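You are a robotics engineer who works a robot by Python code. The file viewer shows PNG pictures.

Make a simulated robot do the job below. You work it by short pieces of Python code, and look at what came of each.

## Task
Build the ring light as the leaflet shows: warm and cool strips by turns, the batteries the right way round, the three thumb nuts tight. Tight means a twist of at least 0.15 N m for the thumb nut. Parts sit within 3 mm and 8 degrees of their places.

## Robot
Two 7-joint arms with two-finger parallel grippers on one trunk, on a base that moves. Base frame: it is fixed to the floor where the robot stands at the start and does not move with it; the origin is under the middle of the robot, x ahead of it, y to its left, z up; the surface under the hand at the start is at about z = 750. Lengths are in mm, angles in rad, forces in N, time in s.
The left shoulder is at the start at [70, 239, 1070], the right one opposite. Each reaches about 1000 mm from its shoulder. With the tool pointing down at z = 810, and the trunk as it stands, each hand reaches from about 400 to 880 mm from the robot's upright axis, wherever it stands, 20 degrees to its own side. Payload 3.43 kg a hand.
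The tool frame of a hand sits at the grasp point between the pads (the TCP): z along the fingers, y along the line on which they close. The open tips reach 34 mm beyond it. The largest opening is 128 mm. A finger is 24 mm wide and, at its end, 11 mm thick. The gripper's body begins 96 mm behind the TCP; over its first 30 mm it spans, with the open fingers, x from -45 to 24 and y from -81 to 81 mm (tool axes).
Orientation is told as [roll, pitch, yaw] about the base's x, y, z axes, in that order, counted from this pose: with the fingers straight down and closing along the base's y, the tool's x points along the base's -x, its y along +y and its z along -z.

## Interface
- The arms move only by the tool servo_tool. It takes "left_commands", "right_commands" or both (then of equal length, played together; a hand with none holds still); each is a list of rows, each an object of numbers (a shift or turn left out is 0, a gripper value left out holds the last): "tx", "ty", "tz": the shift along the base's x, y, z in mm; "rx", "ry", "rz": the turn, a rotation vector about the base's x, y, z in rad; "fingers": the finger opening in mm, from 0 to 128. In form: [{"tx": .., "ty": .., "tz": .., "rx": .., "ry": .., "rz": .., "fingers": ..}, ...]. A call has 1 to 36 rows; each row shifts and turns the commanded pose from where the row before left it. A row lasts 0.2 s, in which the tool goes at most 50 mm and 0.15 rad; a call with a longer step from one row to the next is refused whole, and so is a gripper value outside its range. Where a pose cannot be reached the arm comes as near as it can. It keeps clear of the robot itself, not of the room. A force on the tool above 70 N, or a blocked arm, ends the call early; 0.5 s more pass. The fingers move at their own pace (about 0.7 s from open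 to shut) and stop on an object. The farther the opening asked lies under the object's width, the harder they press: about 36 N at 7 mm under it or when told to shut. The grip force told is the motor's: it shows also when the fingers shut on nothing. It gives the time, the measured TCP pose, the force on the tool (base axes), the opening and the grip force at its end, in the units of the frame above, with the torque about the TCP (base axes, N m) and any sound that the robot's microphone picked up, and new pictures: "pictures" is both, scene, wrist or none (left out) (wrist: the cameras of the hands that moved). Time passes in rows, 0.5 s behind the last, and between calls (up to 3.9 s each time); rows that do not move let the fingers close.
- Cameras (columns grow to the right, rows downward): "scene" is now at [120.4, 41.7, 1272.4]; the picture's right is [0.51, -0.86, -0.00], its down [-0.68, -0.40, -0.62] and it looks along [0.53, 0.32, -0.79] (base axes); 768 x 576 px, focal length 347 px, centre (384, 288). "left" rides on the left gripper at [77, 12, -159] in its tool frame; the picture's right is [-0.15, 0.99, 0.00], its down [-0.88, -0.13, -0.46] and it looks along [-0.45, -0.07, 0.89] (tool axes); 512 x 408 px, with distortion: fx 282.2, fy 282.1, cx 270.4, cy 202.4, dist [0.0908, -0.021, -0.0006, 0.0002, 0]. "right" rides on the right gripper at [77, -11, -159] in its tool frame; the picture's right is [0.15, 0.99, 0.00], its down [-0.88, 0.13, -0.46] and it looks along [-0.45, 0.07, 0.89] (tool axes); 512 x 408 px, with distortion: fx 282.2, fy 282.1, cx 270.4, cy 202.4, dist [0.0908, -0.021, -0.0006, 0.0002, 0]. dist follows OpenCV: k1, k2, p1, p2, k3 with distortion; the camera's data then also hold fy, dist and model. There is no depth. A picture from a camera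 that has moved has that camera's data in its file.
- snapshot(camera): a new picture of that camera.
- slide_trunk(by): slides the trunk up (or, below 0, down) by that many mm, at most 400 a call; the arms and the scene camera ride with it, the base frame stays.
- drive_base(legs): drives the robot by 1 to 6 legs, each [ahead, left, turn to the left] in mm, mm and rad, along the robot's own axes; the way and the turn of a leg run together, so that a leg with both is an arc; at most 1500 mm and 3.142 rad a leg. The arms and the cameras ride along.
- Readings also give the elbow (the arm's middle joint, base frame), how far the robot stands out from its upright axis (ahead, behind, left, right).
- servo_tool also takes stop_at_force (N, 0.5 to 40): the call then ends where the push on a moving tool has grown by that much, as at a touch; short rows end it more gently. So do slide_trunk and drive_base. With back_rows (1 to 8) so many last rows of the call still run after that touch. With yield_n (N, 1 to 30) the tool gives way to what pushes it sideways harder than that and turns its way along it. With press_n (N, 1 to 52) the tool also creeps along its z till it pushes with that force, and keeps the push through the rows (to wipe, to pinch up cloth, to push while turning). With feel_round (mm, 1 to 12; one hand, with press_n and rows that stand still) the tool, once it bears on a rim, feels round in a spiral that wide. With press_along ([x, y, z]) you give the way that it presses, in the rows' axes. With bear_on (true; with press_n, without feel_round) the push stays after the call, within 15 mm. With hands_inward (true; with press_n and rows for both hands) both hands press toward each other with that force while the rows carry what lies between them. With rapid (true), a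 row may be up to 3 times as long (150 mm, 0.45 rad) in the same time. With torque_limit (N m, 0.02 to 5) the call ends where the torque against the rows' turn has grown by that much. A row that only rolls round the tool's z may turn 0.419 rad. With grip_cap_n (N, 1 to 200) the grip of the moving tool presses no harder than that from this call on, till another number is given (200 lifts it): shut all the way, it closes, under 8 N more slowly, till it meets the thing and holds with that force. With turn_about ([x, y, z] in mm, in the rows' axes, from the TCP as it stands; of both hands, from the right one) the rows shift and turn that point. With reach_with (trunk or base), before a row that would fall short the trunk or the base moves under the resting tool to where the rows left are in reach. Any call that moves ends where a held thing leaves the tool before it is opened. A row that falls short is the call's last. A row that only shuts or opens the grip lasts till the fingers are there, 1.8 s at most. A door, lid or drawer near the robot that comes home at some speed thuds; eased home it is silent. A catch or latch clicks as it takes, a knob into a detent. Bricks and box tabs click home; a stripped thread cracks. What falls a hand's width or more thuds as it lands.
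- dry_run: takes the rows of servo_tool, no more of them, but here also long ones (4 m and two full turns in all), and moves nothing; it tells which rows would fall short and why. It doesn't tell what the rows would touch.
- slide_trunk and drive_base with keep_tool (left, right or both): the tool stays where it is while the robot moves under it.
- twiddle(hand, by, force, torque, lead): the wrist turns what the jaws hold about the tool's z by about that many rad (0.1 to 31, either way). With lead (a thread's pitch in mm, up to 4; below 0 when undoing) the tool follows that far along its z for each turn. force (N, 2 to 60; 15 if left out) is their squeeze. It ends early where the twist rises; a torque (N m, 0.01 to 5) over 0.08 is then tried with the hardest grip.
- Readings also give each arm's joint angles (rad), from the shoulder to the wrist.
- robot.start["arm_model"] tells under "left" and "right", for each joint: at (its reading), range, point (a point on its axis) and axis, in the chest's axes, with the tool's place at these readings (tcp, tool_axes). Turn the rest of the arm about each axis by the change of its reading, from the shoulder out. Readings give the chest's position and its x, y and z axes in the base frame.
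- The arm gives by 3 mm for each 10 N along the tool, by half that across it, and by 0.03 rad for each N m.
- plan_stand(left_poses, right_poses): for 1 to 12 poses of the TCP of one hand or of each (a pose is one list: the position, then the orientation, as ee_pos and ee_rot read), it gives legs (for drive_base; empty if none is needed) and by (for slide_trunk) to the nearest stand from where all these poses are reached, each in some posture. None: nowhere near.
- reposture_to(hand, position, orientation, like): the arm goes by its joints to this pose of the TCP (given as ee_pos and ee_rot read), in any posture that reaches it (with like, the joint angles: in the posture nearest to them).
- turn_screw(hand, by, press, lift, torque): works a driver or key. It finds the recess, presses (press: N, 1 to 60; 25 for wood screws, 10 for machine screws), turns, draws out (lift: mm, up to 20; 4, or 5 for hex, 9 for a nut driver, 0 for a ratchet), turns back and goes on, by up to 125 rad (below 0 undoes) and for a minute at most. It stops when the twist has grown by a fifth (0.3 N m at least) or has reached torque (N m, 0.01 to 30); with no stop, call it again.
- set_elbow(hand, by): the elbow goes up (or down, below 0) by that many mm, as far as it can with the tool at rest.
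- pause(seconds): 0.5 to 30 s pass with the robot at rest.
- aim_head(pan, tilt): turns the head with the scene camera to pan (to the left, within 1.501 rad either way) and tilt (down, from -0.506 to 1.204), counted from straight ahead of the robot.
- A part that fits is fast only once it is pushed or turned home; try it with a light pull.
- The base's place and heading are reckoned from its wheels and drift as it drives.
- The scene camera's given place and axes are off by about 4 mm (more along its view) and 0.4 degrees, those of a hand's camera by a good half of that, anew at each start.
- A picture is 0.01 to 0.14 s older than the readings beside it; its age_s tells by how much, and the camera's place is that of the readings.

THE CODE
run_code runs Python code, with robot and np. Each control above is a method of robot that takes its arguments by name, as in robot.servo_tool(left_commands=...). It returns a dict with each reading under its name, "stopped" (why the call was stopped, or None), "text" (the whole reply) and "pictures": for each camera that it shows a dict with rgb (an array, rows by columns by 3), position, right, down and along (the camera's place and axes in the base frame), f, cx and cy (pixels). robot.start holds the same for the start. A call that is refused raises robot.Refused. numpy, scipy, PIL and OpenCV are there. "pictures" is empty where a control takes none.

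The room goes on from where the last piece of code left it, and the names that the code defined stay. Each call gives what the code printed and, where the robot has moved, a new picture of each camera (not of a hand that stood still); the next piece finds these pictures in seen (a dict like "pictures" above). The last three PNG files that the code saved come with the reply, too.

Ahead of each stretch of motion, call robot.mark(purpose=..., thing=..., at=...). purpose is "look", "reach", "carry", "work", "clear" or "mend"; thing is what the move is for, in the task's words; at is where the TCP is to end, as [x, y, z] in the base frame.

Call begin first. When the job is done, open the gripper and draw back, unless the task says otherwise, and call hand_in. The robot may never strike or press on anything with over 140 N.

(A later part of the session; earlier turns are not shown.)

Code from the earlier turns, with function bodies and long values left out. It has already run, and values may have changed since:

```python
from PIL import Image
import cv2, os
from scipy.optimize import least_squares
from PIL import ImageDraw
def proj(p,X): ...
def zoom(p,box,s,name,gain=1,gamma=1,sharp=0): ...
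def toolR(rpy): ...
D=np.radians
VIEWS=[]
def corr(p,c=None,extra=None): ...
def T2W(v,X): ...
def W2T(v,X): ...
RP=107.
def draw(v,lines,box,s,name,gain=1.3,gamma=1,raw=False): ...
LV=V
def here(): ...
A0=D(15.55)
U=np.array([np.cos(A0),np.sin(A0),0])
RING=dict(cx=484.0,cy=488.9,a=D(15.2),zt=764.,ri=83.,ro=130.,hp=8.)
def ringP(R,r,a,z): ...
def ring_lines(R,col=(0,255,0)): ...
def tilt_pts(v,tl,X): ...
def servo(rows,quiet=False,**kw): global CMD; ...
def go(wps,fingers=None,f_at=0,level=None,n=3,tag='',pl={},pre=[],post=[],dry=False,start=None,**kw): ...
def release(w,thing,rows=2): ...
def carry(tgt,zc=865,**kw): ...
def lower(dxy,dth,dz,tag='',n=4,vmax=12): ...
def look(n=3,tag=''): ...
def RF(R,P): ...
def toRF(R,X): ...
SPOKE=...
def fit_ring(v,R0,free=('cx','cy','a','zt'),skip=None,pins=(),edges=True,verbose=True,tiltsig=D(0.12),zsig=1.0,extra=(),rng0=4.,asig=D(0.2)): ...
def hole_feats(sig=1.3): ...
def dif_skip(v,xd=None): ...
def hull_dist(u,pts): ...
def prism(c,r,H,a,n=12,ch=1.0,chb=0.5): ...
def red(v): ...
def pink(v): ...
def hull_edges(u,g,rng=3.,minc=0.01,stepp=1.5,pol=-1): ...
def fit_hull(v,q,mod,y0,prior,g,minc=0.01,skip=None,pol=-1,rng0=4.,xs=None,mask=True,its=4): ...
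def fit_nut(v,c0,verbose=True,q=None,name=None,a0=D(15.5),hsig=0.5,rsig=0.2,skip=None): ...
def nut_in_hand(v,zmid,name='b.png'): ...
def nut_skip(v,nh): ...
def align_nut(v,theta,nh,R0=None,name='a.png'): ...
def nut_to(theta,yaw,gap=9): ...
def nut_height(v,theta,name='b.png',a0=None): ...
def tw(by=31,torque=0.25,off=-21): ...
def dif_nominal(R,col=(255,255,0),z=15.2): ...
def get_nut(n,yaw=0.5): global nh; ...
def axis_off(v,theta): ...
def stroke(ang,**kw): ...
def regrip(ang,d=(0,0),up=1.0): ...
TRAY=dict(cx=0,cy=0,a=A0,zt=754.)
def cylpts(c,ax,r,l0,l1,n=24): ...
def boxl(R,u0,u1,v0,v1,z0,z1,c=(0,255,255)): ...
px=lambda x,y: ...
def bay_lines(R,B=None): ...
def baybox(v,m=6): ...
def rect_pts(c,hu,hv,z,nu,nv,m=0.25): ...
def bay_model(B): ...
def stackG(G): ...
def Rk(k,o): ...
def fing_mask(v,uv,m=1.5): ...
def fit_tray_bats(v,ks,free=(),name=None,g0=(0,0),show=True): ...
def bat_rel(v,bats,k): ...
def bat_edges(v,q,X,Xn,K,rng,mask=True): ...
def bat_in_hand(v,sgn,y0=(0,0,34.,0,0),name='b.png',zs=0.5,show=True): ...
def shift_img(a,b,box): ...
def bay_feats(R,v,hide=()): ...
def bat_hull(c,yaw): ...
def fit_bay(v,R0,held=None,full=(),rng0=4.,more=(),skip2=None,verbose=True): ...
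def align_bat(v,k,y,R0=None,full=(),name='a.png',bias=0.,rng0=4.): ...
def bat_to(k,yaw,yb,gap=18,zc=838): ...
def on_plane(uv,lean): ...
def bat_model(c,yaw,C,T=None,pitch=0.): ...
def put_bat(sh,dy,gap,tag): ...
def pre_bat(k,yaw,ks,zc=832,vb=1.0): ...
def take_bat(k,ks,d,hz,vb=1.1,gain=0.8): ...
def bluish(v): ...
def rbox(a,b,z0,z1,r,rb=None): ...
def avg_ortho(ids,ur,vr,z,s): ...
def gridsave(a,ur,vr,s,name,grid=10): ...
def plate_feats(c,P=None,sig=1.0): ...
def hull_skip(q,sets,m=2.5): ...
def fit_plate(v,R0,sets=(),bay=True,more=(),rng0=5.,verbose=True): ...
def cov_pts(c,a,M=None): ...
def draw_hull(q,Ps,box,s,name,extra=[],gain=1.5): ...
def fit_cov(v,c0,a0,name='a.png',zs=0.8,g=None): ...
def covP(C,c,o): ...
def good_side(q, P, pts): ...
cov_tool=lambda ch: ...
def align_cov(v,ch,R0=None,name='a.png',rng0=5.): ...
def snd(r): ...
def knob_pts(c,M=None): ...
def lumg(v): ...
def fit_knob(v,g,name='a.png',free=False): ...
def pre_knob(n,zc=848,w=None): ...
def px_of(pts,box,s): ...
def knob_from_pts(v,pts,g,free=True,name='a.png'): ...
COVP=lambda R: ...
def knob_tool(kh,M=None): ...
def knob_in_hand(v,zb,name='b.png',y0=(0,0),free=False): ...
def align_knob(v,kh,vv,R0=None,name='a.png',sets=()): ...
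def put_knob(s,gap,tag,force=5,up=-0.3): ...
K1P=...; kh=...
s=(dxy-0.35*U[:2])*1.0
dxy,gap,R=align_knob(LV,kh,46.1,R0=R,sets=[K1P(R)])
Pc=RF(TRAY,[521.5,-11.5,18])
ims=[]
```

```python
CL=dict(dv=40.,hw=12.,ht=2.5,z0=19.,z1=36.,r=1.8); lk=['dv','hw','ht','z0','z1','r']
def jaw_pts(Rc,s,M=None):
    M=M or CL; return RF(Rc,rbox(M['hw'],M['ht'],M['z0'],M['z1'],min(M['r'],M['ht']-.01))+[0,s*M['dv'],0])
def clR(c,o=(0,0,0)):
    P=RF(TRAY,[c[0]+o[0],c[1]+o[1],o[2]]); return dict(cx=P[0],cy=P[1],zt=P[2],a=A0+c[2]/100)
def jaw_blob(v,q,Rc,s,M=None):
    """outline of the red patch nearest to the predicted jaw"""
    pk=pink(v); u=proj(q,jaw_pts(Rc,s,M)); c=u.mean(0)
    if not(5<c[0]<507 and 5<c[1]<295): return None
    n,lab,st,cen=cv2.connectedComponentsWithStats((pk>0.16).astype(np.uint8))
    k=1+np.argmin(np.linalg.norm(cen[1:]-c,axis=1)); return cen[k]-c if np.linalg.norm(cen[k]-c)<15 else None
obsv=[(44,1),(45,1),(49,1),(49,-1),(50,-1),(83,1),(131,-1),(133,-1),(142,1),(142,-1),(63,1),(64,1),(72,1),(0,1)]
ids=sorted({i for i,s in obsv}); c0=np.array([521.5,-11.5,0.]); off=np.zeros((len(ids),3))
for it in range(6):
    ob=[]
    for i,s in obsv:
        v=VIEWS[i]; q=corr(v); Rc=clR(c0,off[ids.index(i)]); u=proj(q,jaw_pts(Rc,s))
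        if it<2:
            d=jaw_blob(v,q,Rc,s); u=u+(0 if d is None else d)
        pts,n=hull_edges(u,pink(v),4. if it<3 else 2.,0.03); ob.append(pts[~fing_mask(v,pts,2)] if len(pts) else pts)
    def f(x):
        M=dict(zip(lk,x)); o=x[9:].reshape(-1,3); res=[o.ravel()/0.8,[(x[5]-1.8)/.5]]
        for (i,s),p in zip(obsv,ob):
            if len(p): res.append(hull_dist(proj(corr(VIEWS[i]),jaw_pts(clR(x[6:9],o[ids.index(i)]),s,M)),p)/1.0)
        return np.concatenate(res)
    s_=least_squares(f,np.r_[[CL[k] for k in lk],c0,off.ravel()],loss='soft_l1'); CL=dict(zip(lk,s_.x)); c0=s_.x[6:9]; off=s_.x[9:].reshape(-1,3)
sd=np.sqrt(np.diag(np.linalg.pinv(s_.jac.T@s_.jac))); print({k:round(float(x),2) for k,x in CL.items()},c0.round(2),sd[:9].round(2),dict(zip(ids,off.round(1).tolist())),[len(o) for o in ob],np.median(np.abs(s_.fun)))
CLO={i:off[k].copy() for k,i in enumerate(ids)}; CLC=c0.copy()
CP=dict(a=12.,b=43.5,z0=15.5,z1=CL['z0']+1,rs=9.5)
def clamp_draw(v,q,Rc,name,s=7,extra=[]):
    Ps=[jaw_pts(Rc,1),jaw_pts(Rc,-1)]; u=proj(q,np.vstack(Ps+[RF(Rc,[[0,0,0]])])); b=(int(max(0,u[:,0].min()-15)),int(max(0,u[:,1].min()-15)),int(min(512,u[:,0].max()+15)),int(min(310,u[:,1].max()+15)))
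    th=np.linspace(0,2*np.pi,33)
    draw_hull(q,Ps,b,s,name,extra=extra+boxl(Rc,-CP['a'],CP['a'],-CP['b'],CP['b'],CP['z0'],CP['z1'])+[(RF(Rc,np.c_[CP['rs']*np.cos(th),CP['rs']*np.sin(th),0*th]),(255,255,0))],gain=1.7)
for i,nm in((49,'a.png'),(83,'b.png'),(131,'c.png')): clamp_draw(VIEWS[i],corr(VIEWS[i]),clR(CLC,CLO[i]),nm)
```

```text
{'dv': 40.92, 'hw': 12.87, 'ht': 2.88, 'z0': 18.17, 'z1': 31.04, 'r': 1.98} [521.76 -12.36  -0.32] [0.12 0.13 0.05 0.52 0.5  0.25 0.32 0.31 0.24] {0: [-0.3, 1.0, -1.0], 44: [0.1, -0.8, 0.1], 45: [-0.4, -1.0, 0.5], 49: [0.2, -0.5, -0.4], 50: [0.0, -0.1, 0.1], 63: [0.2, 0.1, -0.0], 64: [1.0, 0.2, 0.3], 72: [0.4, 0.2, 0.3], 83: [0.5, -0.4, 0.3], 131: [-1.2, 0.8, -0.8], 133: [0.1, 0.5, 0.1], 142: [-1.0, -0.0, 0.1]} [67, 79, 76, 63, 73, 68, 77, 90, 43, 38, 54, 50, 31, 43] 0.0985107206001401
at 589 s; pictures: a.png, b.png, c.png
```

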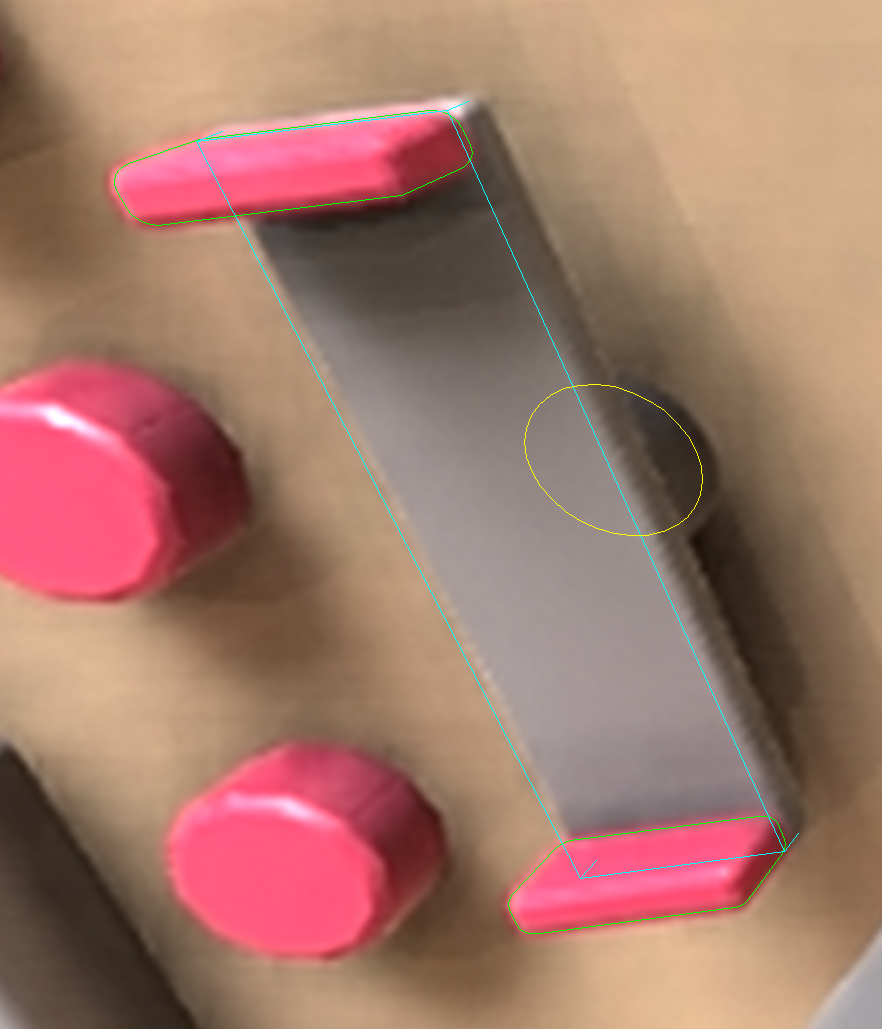

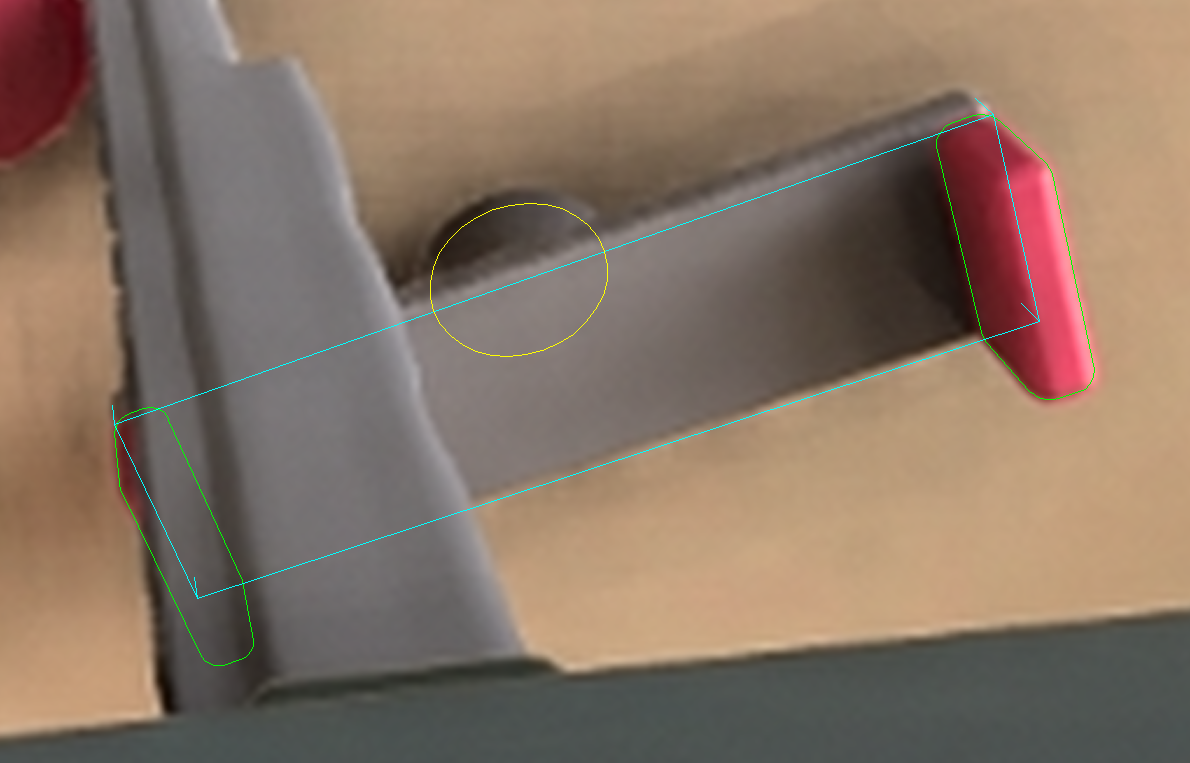

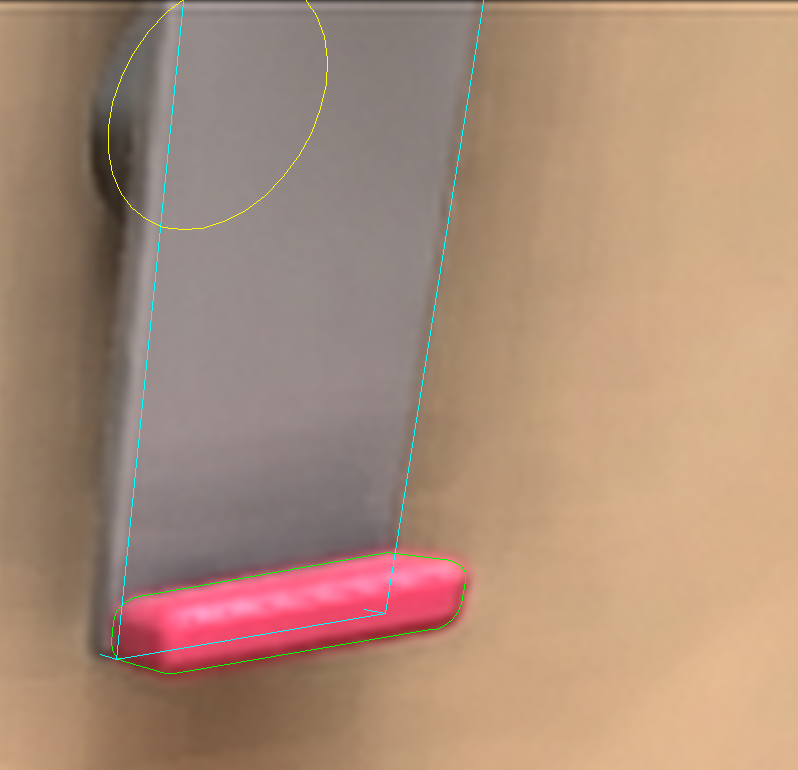

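```python
CP.update(a=13.,b=44.,z0=12.5,z1=18.,rs=11.)
print([(F[0][[0,-1]].round(1).tolist(),F[1],F[2],F[3]) for F in SPOKE])
ims=[]; th=np.linspace(0,2*np.pi,33)
for i,v in enumerate(VIEWS):
    if 'R' in v and i>55:
        u=proj(v['q'],RF(v['R'],[0,0,6]))
        if 20<u[0]<495 and 20<u[1]<280-u[0]*.1 and not fing_mask(v,u[None],6)[0]:
            print(i,v['tag'],u.round(0),toRF(v['R'],v['q']['position']).round(0))
            b=(int(u[0])-22,int(u[1])-22,int(u[0])+22,int(u[1])+22)
            draw(v['q'],[(RF(v['R'],np.c_[5*np.cos(th),5*np.sin(th),z+0*th]),(0,255,0)) for z in(0,12)],b,7.5,'t.png',raw=True,gain=1.3); ims.append((i,Image.open('t.png').copy()))
sel=ims[::max(1,len(ims)//12)][:10]+ims[-2:]
I=Image.new('RGB',(330*4,330*3)); dr=ImageDraw.Draw(I)
for k,(i,im) in enumerate(sel): I.paste(im,((k%4)*330,(k//4)*330)); dr.text(((k%4)*330+4,(k//4)*330+4),str(i),fill=(255,0,0))
I.save('a.png')
```

```text
[([[-78.0, 11.3, 0.0], [-14.0, 11.3, 0.0]], array([0., 1., 0.]), 1.6, True), ([[-78.0, -11.3, 0.0], [-14.0, -11.3, 0.0]], array([ 0., -1.,  0.]), 1.6, True), ([[12.8, -8.0, 0.0], [12.8, 8.0, 0.0]], array([1., 0., 0.]), 1.6, True)]
56 dhov240 [403. 142.] [-108.  -43.  220.]
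57 dlow240 [410. 142.] [-108.  -44.  213.]
58 din240 [415. 146.] [-110.  -45.  207.]
59 dfix240 [415. 145.] [-110.  -45.  208.]
60 dfix240 [412. 144.] [-108.  -44.  208.]
61 din240b [420. 150.] [-109.  -44.  195.]
65 nhov0 [403. 134.] [ 92. -70. 224.]
66 nlow0 [408. 140.] [ 94. -72. 220.]
67 nin0 [413. 142.] [ 93. -71. 208.]
70 tw [126.  75.] [ 70.  62. 208.]
74 nlow120 [171.  28.] [-62.  17. 221.]
75 nin120 [165.  23.] [-62.  19. 209.]
76 cent120 [164.  23.] [-62.  19. 209.]
77 s1 [404.  78.] [ 19.  84. 209.]
78 s2 [405.  80.] [ 19.  83. 207.]
80 s4 [391.  49.] [ 15.  71. 205.]
81 tw [392. 208.] [ -3. 147. 206.]
88 st1 [122. 171.] [   4. -136.  209.]
89 st2 [122. 173.] [   6. -136.  209.]
90 st4 [122. 174.] [   6. -137.  208.]
134 chov [489. 129.] [-152.   77.  228.]
at 589 s; pictures: t.png, a.png
```

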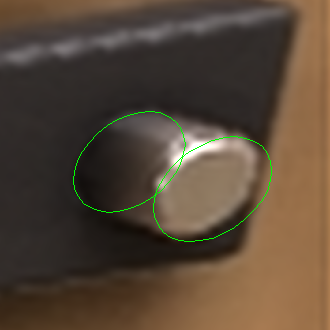

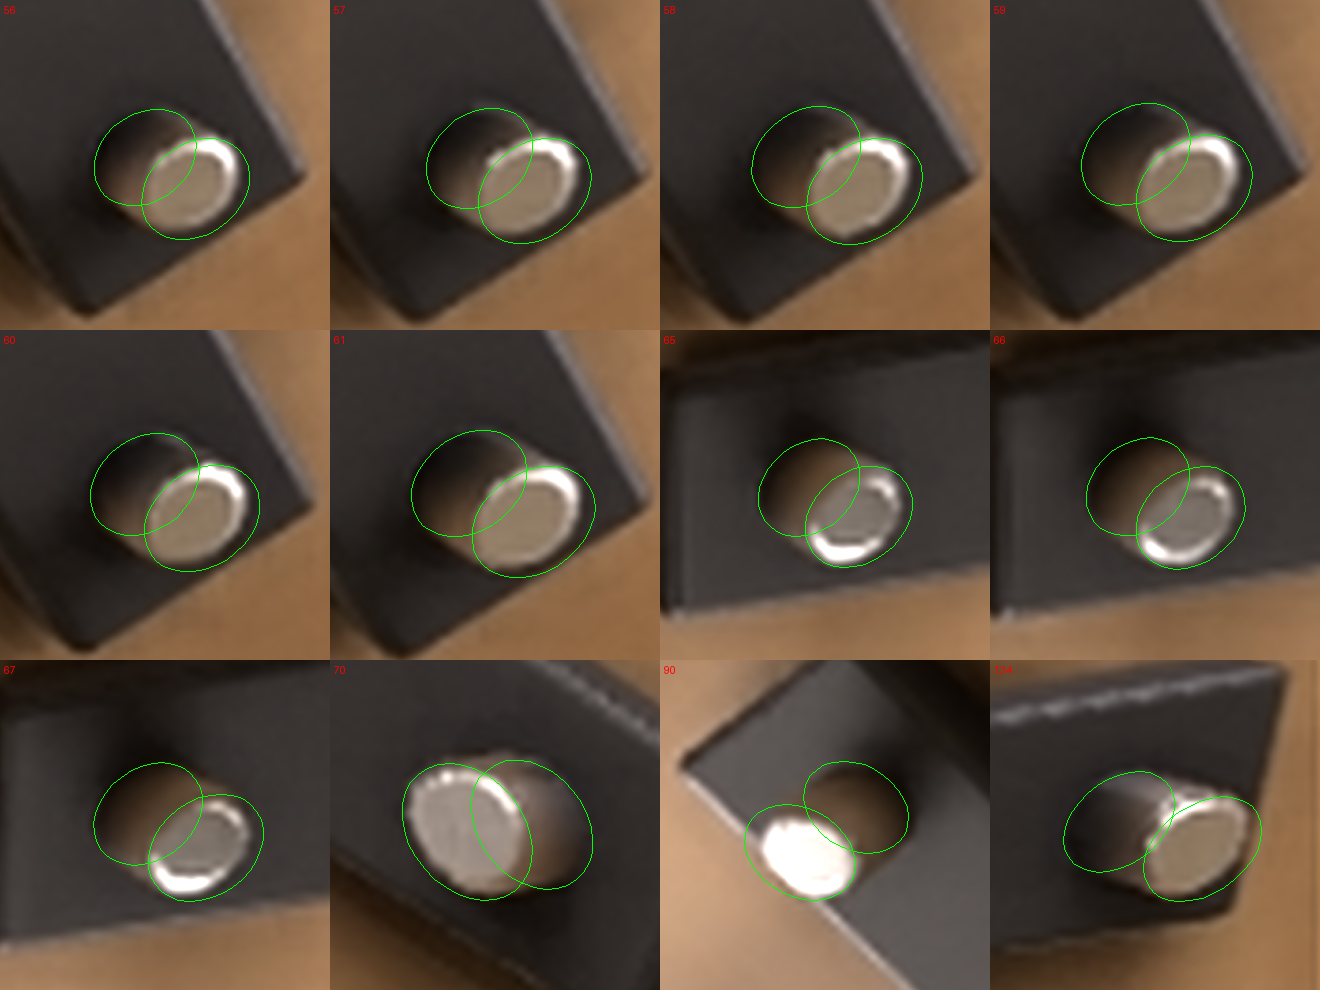

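```python
release(30,'knob'); look(3,'relK2')
h=here(); g=RF(TRAY,[CLC[0]-0.7,CLC[1],0])[:2]; yaw=A0-np.pi/2+CLC[2]/100
robot.mark(purpose='reach',thing='phone clamp',at=[g[0],g[1],796])
go([[h[0],h[1],854,h[3]],[*g,854,yaw],[*g,820,yaw]],fingers=40,f_at=3,pl=dict(acc=2.5),post=[dict(tz=0)],n=5,tag='preCl'); PCL=LV
def fit_clamp(v,R0,name='a.png',zs=0.7,free_tilt=False,ys=None):
    q=corr(v); y=np.array([R0['cx'],R0['cy'],R0['zt'],R0['a']]); mk=lambda y:dict(cx=y[0],cy=y[1],zt=y[2],a=y[3])
    for it in range(4):
        ob=[]
        for s in(1,-1):
            u=proj(q,jaw_pts(mk(y),s))
            if it==0:
                d=jaw_blob(v,q,mk(y),s); u=u+(0 if d is None or fing_mask(v,u,0).any() else d)
            pts,n=hull_edges(u,pink(v),4. if it<2 else 2.,0.03); ob.append(pts[~fing_mask(v,pts,2.5)])
        f=lambda y:np.concatenate([[(y[2]-R0['zt'])/zs]]+[hull_dist(proj(q,jaw_pts(mk(y),s)),p)/0.8 for s,p in zip((1,-1),ob) if len(p)])
        s_=least_squares(f,y,loss='soft_l1',x_scale=[1,1,1,.02]); y=s_.x
    print('clamp',y[:3].round(2),np.degrees(y[3]).round(2),[len(o) for o in ob],np.median(np.abs(s_.fun)).round(2),'in tool',W2T(v,y[:3]).round(2),'turn to tool',np.degrees((y[3]-v['rpy'][2])%np.pi-np.pi/2).round(2))
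    if name: clamp_draw(v,q,mk(y),name)
    return mk(y)
Rc=fit_clamp(LV,clR(CLC))
```

```text
t 593.4 stop None | pos [504.7 126.8 818.7] rot [ -0.46  -0.29 -74.71] F [-0.3, 0.2, 0.4] M [0.01, -0.01, 0.0] w 40.1 g 0.0 q [ 1.13  0.55 -1.76  1.82  1.09 -1.27  0.07]
    left joints allow a turn about the tool's z of: [3.316, -3.665]
  err [-0.6  -0.97 -1.3 ] -0.08 rows 16 tilt [-0.4   0.37]
clamp [506.9  128.72 754.13] 15.42 [65, 58] 0.13 in tool [ 1.59  3.14 64.54] turn to tool 0.14
at 593 s; pictures: scene, left, a.png
```

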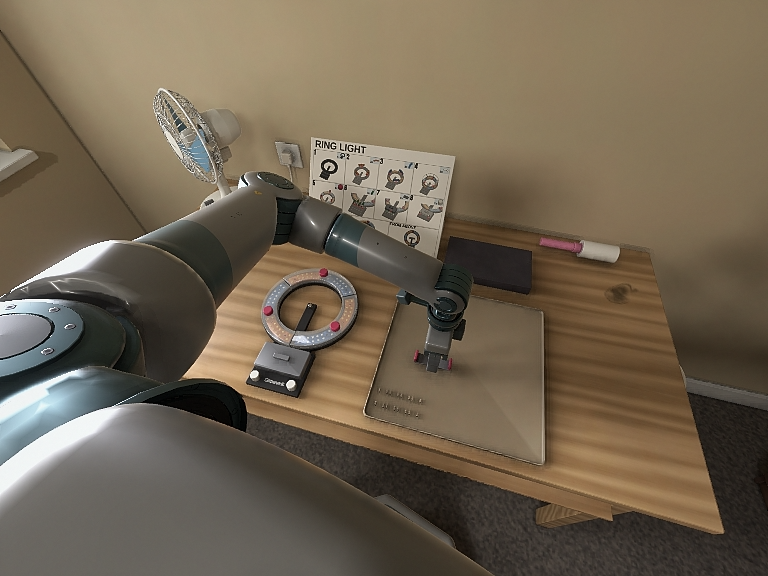

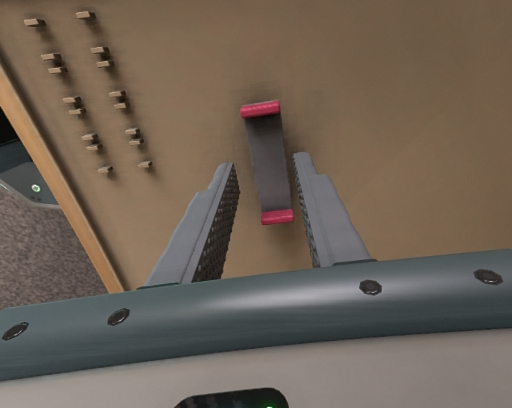

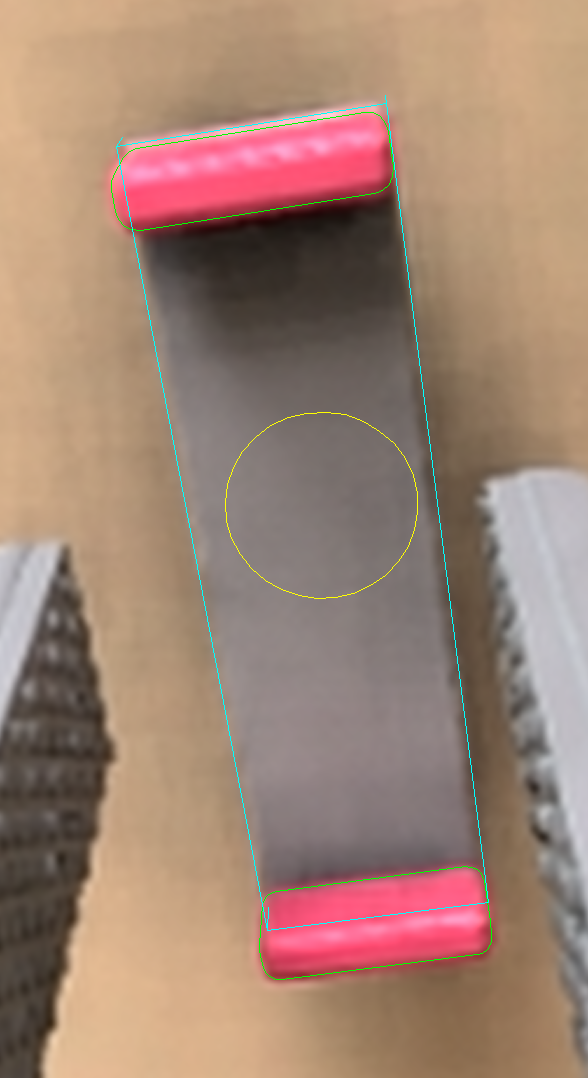

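```python
t=W2T(LV,[Rc['cx'],Rc['cy'],Rc['zt']]); d=(np.array([Rc['cx'],Rc['cy']])-T2W(LV,[0,0,27.])[:2])*0.9; dz=-(t[2]-42)
r=servo([dict(tx=d[0]/2,ty=d[1]/2,tz=dz/5,fingers=34)]*2+[dict(tz=dz/5)]*3,stop_at_force=4); look(4,'downCl')
Rc=fit_clamp(LV,Rc)
if not r['stopped']:
    t=W2T(LV,[Rc['cx'],Rc['cy'],Rc['zt']+15]); s=toolR(LV['rpy'])[:2,1]*t[1]*0.7 if abs(t[1])>0.7 else np.zeros(2)
    servo(([dict(tx=s[0],ty=s[1],tz=0)] if s.any() else [])+[dict(fingers=0)],grip_cap_n=30); look(6,'gripCl'); GCL=LV
    Rc=fit_clamp(LV,Rc)
```

```text
t 595.0 stop None | pos [506.  130.5 796.9] rot [ -0.46  -0.17 -75.17] F [-0.6, -1.1, -0.5] M [0.01, -0.03, -0.01] w 34.3 g 0.2 q [ 1.1   0.54 -1.77  1.76  1.07 -1.24  0.04]
    left joints allow a turn about the tool's z of: [3.316, -4.189]
clamp [505.55 128.7  754.29] 15.41 [73, 64] 0.13 in tool [-1.5  -0.56 42.62] turn to tool 0.58
t 596.0 stop None | pos [506.3 130.5 797.2] rot [ -0.52  -0.4  -75.  ] F [0.1, 0.0, -0.8] M [-0.01, 0.02, -0.02] w 24.9 g 28.6 q [ 1.1   0.54 -1.77  1.76  1.07 -1.23  0.04]
    left joints allow a turn about the tool's z of: [3.316, -4.189]
clamp [506.36 129.08 754.98] 15.28 [73, 49] 0.13 in tool [-1.09  0.07 42.23] turn to tool 0.28
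at 596 s; pictures: scene, left, a.png
```

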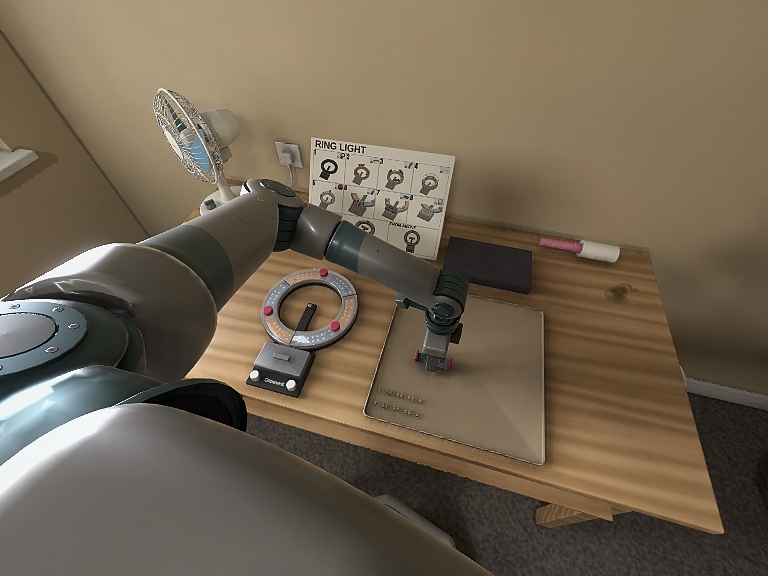

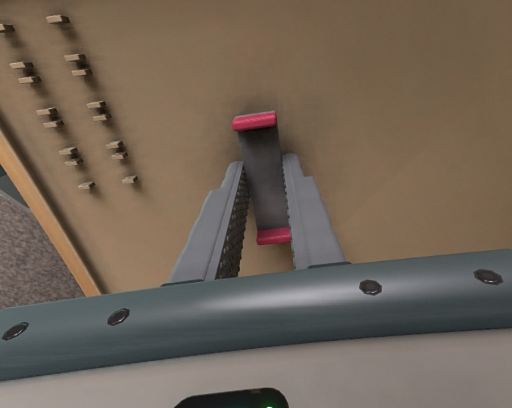

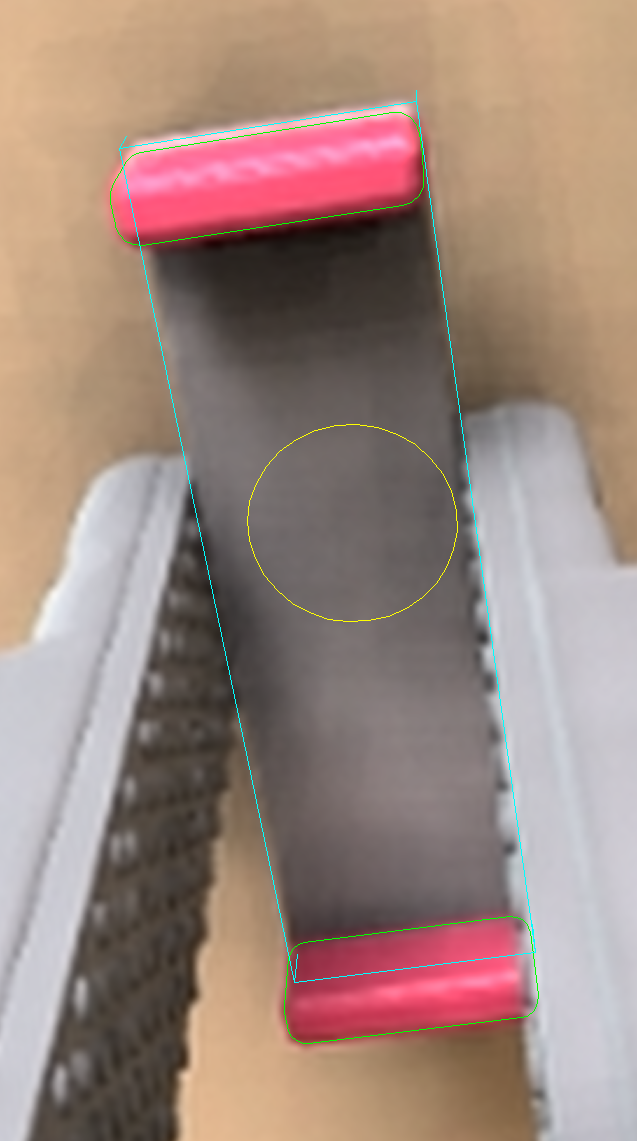

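```python
RING.update(cx=485.6,cy=485.8,a=D(15.8),zt=761.3); clh=np.array([-1.25,0.05,42.5])
def clamp_tool(clh): return clh+np.array([[x,y,-z] for x in(-45,45) for y in(-14,14) for z in(12,32)]+[[11*np.cos(t),11*np.sin(t),0] for t in np.linspace(0,6.28,12)])
def align_clamp(v,clh,R0=None,name='a.png'):
    R0=R0 or RING; held=T2W(v,clamp_tool(clh)); sk=hull_skip(corr(v),[held])
    hf=[F[:4]+(dict(F[4],skip=sk),) for F in hole_feats()]
    nuts=hull_skip(corr(v),[prism(ringP(R0,RP,D(t),R0['zt']+30),12.5,14,0) for t in(0,120,240)])
    ds=dif_skip(v) if False else None
    R,q,tl=fit_ring(v,R0,skip=lambda u:sk(u)|nuts(u),extra=SPOKE+hf+plate_feats(toRF(R0,corr(v)['position']),sig=1.5),edges=EDG)
    A=tilt_pts(v,tl,T2W(v,clh)); e=toRF(R,A); dy=(R['a']-v['rpy'][2]-D(0.28))%np.pi-np.pi/2
    print('clamp from its seat u,v,z',e.round(2),'turn',np.degrees(dy).round(2))
    if name: draw(q,ring_lines(R)+[(RF(R,F[0]),(255,0,0)) for F in SPOKE+hf],(90,10,440,300),4,name,raw=True,gain=1.2)
    return (RF(R,[0,0,0])-A)[:2],dy,e[2],R
EDG=True
yaw=RING['a']-np.pi/2-D(0.28); o=clh[0]*np.array([-np.cos(yaw),-np.sin(yaw)]); t=np.r_[np.array([RING['cx'],RING['cy']])-o,RING['zt']+clh[2]+21,yaw]
robot.mark(purpose='carry',thing='phone clamp',at=[t[0],t[1],t[2]-20])
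carry(t,zc=852,tag='clhov',n=6,pl=dict(acc=2.5),post=[dict(tz=0)])
for bx in((230,108,282,135),(255,226,292,248)): print(shift_img(GCL,LV,bx))
dxy,dy,gap,R=align_clamp(LV,clh)
```

```text
t 599.7 stop None | pos [486.2 487.9 825.5] rot [ -0.4   -0.17 -74.66] F [0.0, 0.7, -0.7] M [0.0, 0.03, 0.0] w 24.9 g 28.3 q [ 1.14  1.18 -1.79  1.7   1.3  -0.99 -0.68]
    left joints allow a turn about the tool's z of: [2.269, -3.665]
  err [0.93 0.9  0.7 ] -0.18 rows 13 tilt [-0.27  0.34]
[ -0.     -0.013   1.181 -34.849]
[ 0.     0.     0.435 41.494]
ring {'cx': 486.68, 'cy': 486.03, 'a': 15.81, 'zt': 761.46} tilt [-0.76 -0.41] sd [0.314 0.27  0.001 0.173] groups 10 edges [(42, 0.35), (124, 0.41)]
clamp from its seat u,v,z [-0.08 -0.07 21.57] turn 0.19
at 600 s; pictures: scene, left, a.png
```

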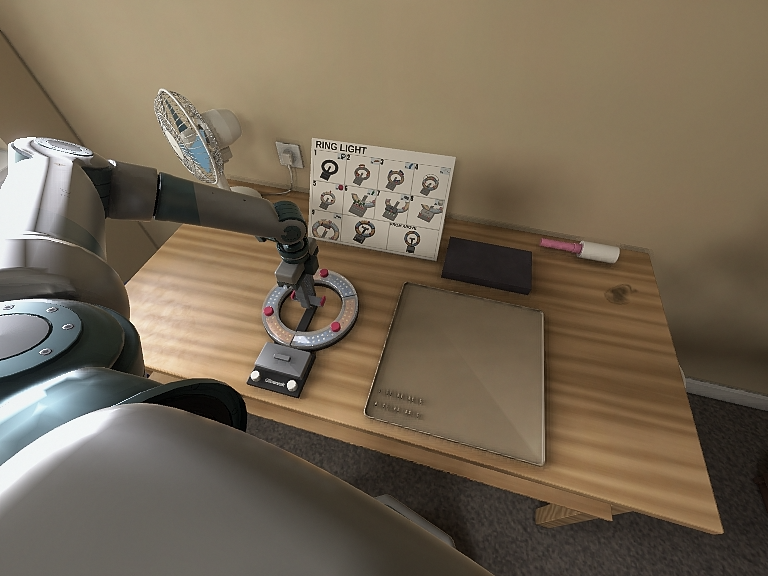

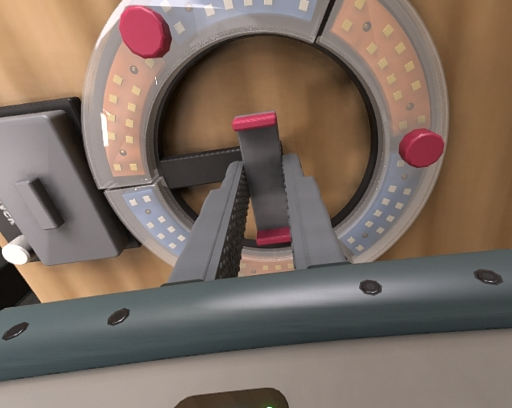

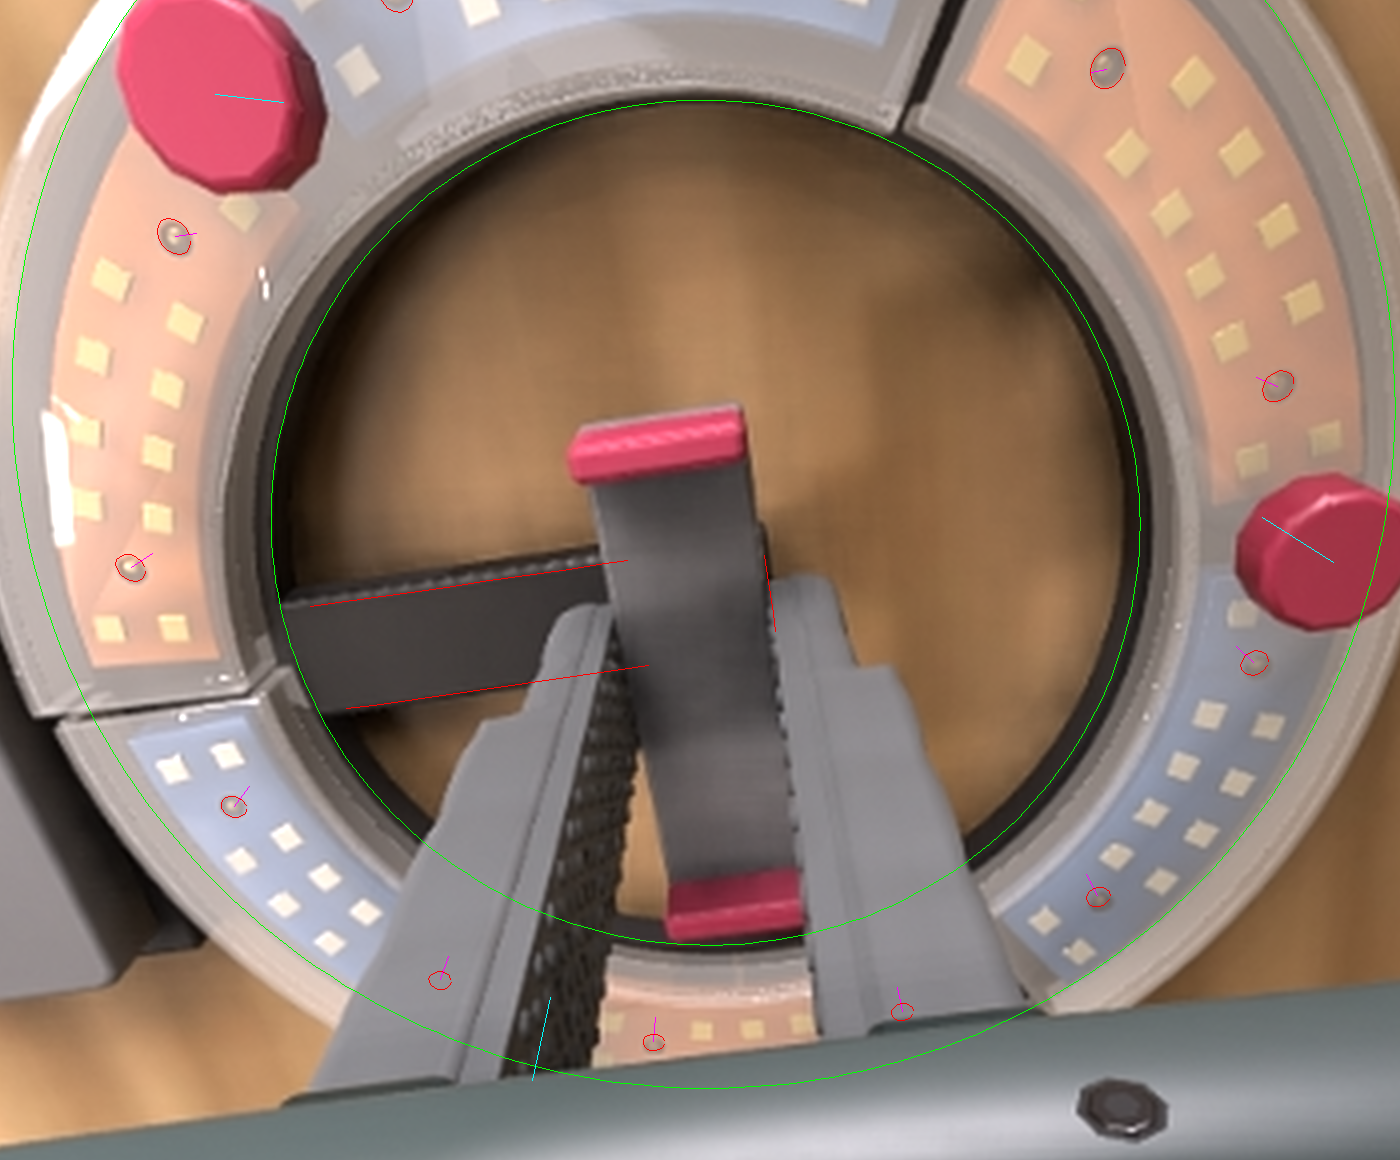

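```python
HCL=LV; EDG=False
dxy,dy,gap,R=align_clamp(LV,clh,name=None)
aa=np.radians(np.r_[np.arange(-160,161,4.)])
INNER=[(np.c_[84.6*np.cos(aa),84.6*np.sin(aa),np.full(len(aa),-11.5)],np.c_[-np.cos(aa),-np.sin(aa),0*aa],1.2,False,dict(w=(.7,.3,0),minc=0.015))]
def align_clamp(v,clh,R0=None,name='a.png',inner=True):
    R0=R0 or RING; held=T2W(v,clamp_tool(clh)); sk=hull_skip(corr(v),[held])
    hf=[F[:4]+(dict(F[4],skip=sk),) for F in hole_feats()]
    R,q,tl=fit_ring(v,R0,skip=sk,extra=SPOKE+hf+(INNER if inner else []),edges=False,rng0=3.5)
    A=tilt_pts(v,tl,T2W(v,clh)); e=toRF(R,A); dy=(R['a']-v['rpy'][2]-D(0.28))%np.pi-np.pi/2
    print('clamp from its seat u,v,z',e.round(2),'turn',np.degrees(dy).round(2))
    if name: draw(q,[(RF(R,F[0]),(255,0,0)) for F in SPOKE+hf+INNER],(90,10,440,300),4,name,raw=True,gain=1.2)
    return (RF(R,[0,0,0])-A)[:2],dy,e[2],R
dxy,dy,gap,R=align_clamp(LV,clh,R0=R,name=None,inner=False)
dxy,dy,gap,R=align_clamp(LV,clh,R0=R)
```

```text
ring {'cx': 486.29, 'cy': 486.65, 'a': 15.88, 'zt': 762.01} tilt [-0.05  0.05] sd [0.219 0.18  0.001 0.259] groups 10 edges [(126, 0.2)]
clamp from its seat u,v,z [-0.05 -0.17 21.  ] turn 0.25
ring {'cx': 486.31, 'cy': 486.66, 'a': 15.87, 'zt': 762.03} tilt [-0.04  0.03] sd [0.221 0.18  0.001 0.27 ] groups 7 edges [(112, 0.25)]
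clamp from its seat u,v,z [-0.06 -0.18 20.98] turn 0.25
ring {'cx': 486.28, 'cy': 486.67, 'a': 15.87, 'zt': 762.01} tilt [-0.04  0.02] sd [0.212 0.175 0.001 0.249] groups 8 edges [(149, 0.2)]
clamp from its seat u,v,z [-0.02 -0.2  21.  ] turn 0.24
at 600 s; pictures: a.png
```

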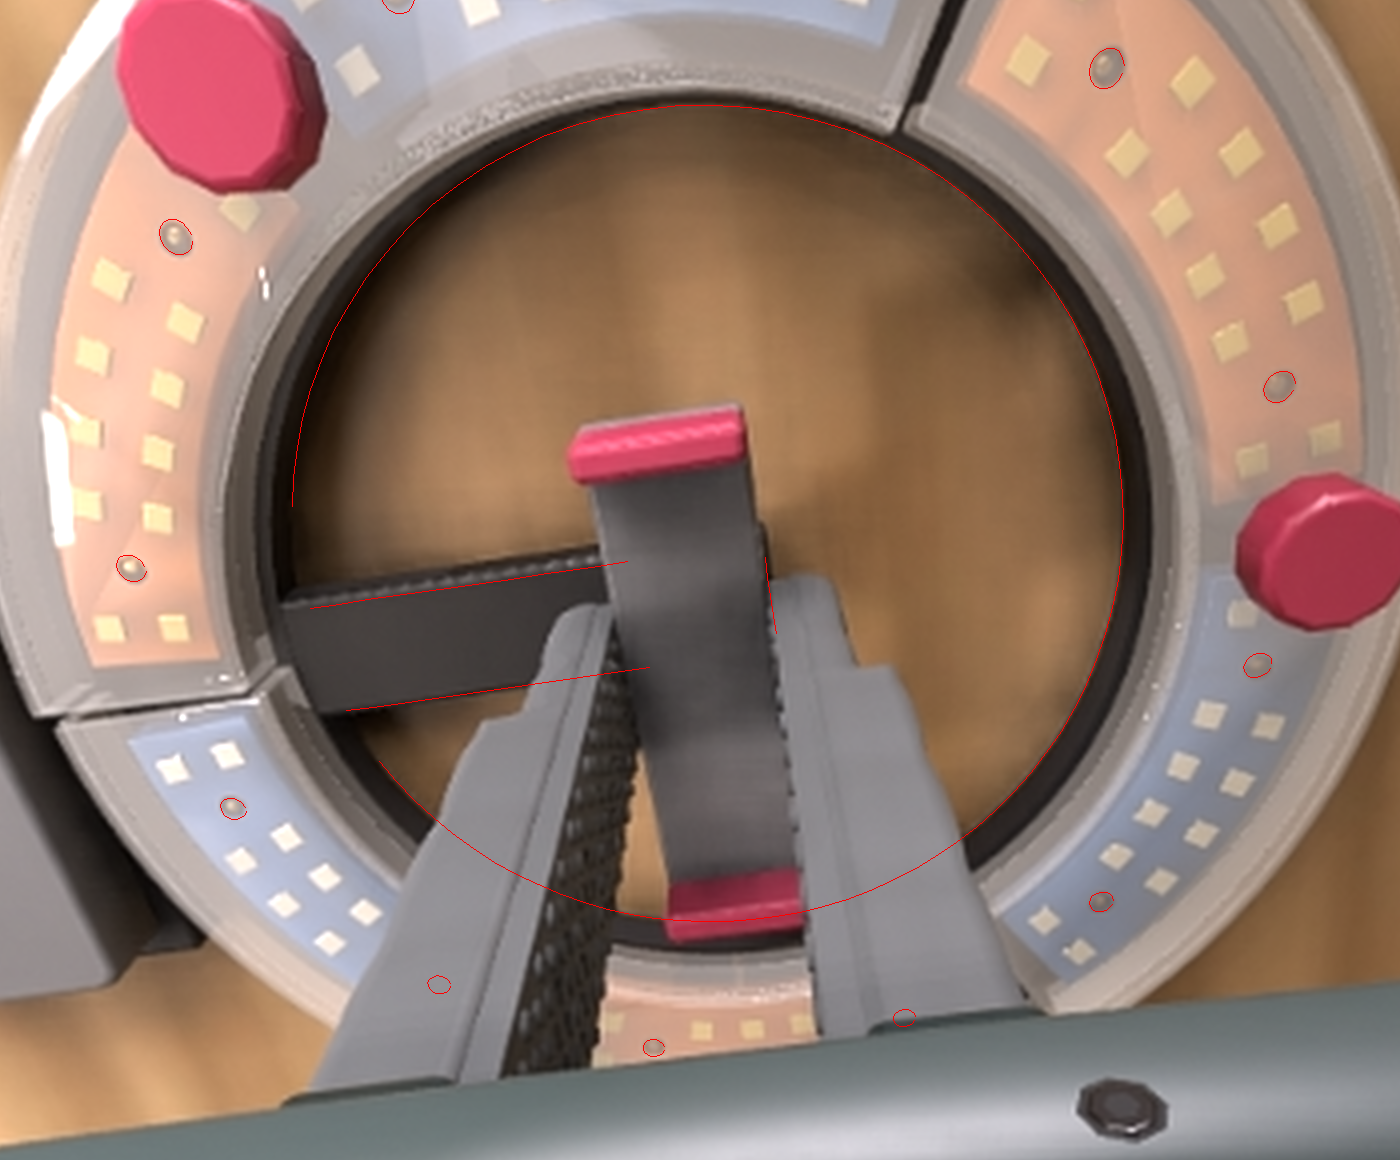

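```python
lower(dxy*0.5,dy*0.7,-(gap-14),tag='cllow',n=5)
dxy,dy,gap,R=align_clamp(LV,clh,R0=R,name=None)
```

```text
t 600.4 stop None | pos [484.2 486.5 818.8] rot [ -0.57  -0.11 -74.26] F [0.7, -0.2, -0.5] M [-0.01, 0.0, -0.01] w 24.9 g 28.2 q [ 1.13  1.17 -1.8   1.69  1.29 -0.97 -0.67]
    left joints allow a turn about the tool's z of: [2.269, -3.665]
  err [-1.98 -1.5   0.3 ] 0.23 rows 3 tilt [-0.27  0.52]
ring {'cx': 485.11, 'cy': 485.67, 'a': 15.79, 'zt': 761.92} tilt [-0.07  0.01] sd [0.198 0.175 0.001 0.236] groups 8 edges [(149, 0.21)]
clamp from its seat u,v,z [-1.04 -0.34 14.38] turn -0.24
at 600 s; pictures: scene, left
```

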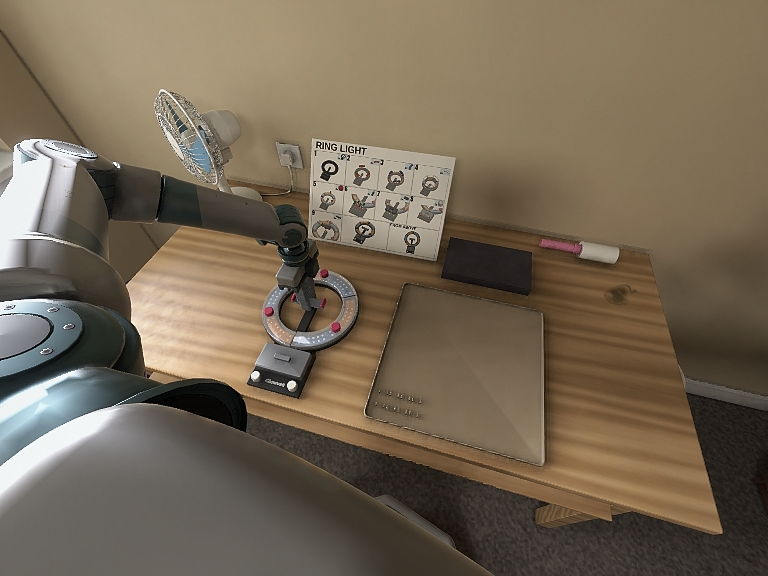

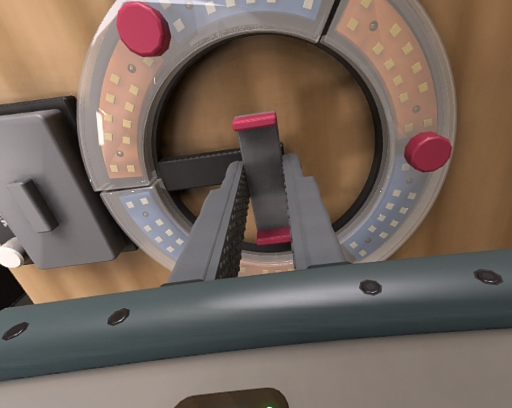

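```python
r=put_knob(dxy*0.9,gap,'clin')
dxy,dy,gap,R=align_clamp(LV,clh,R0=R)
```

```text
t 602.4 stop stopped in row 8 (left hand): the force on the tool changed by as much as was asked; the commanded pose now lies on the row's line, as far along as the tool got | pos [485.5 487.2 810.4] rot [ -0.63   0.   -74.26] F [-0.5, 1.7, -1.8] M [0.07, 0.05, 0.03] w 24.9 g 28.6 q [ 1.12  1.16 -1.8   1.67  1.29 -0.96 -0.68]
    left joints allow a turn about the tool's z of: [2.269, -3.665] | stopped in row 8 (left hand): the force on the tool changed by as much as was asked; the commanded pose now lies on the row's line, as far along as the tool got
ring {'cx': 485.69, 'cy': 485.87, 'a': 15.8, 'zt': 761.68} tilt [-0.08  0.01] sd [0.184 0.159 0.001 0.215] groups 9 edges [(156, 0.21)]
clamp from its seat u,v,z [-0.27  0.03  6.23] turn -0.22
at 602 s; pictures: scene, left, a.png
```

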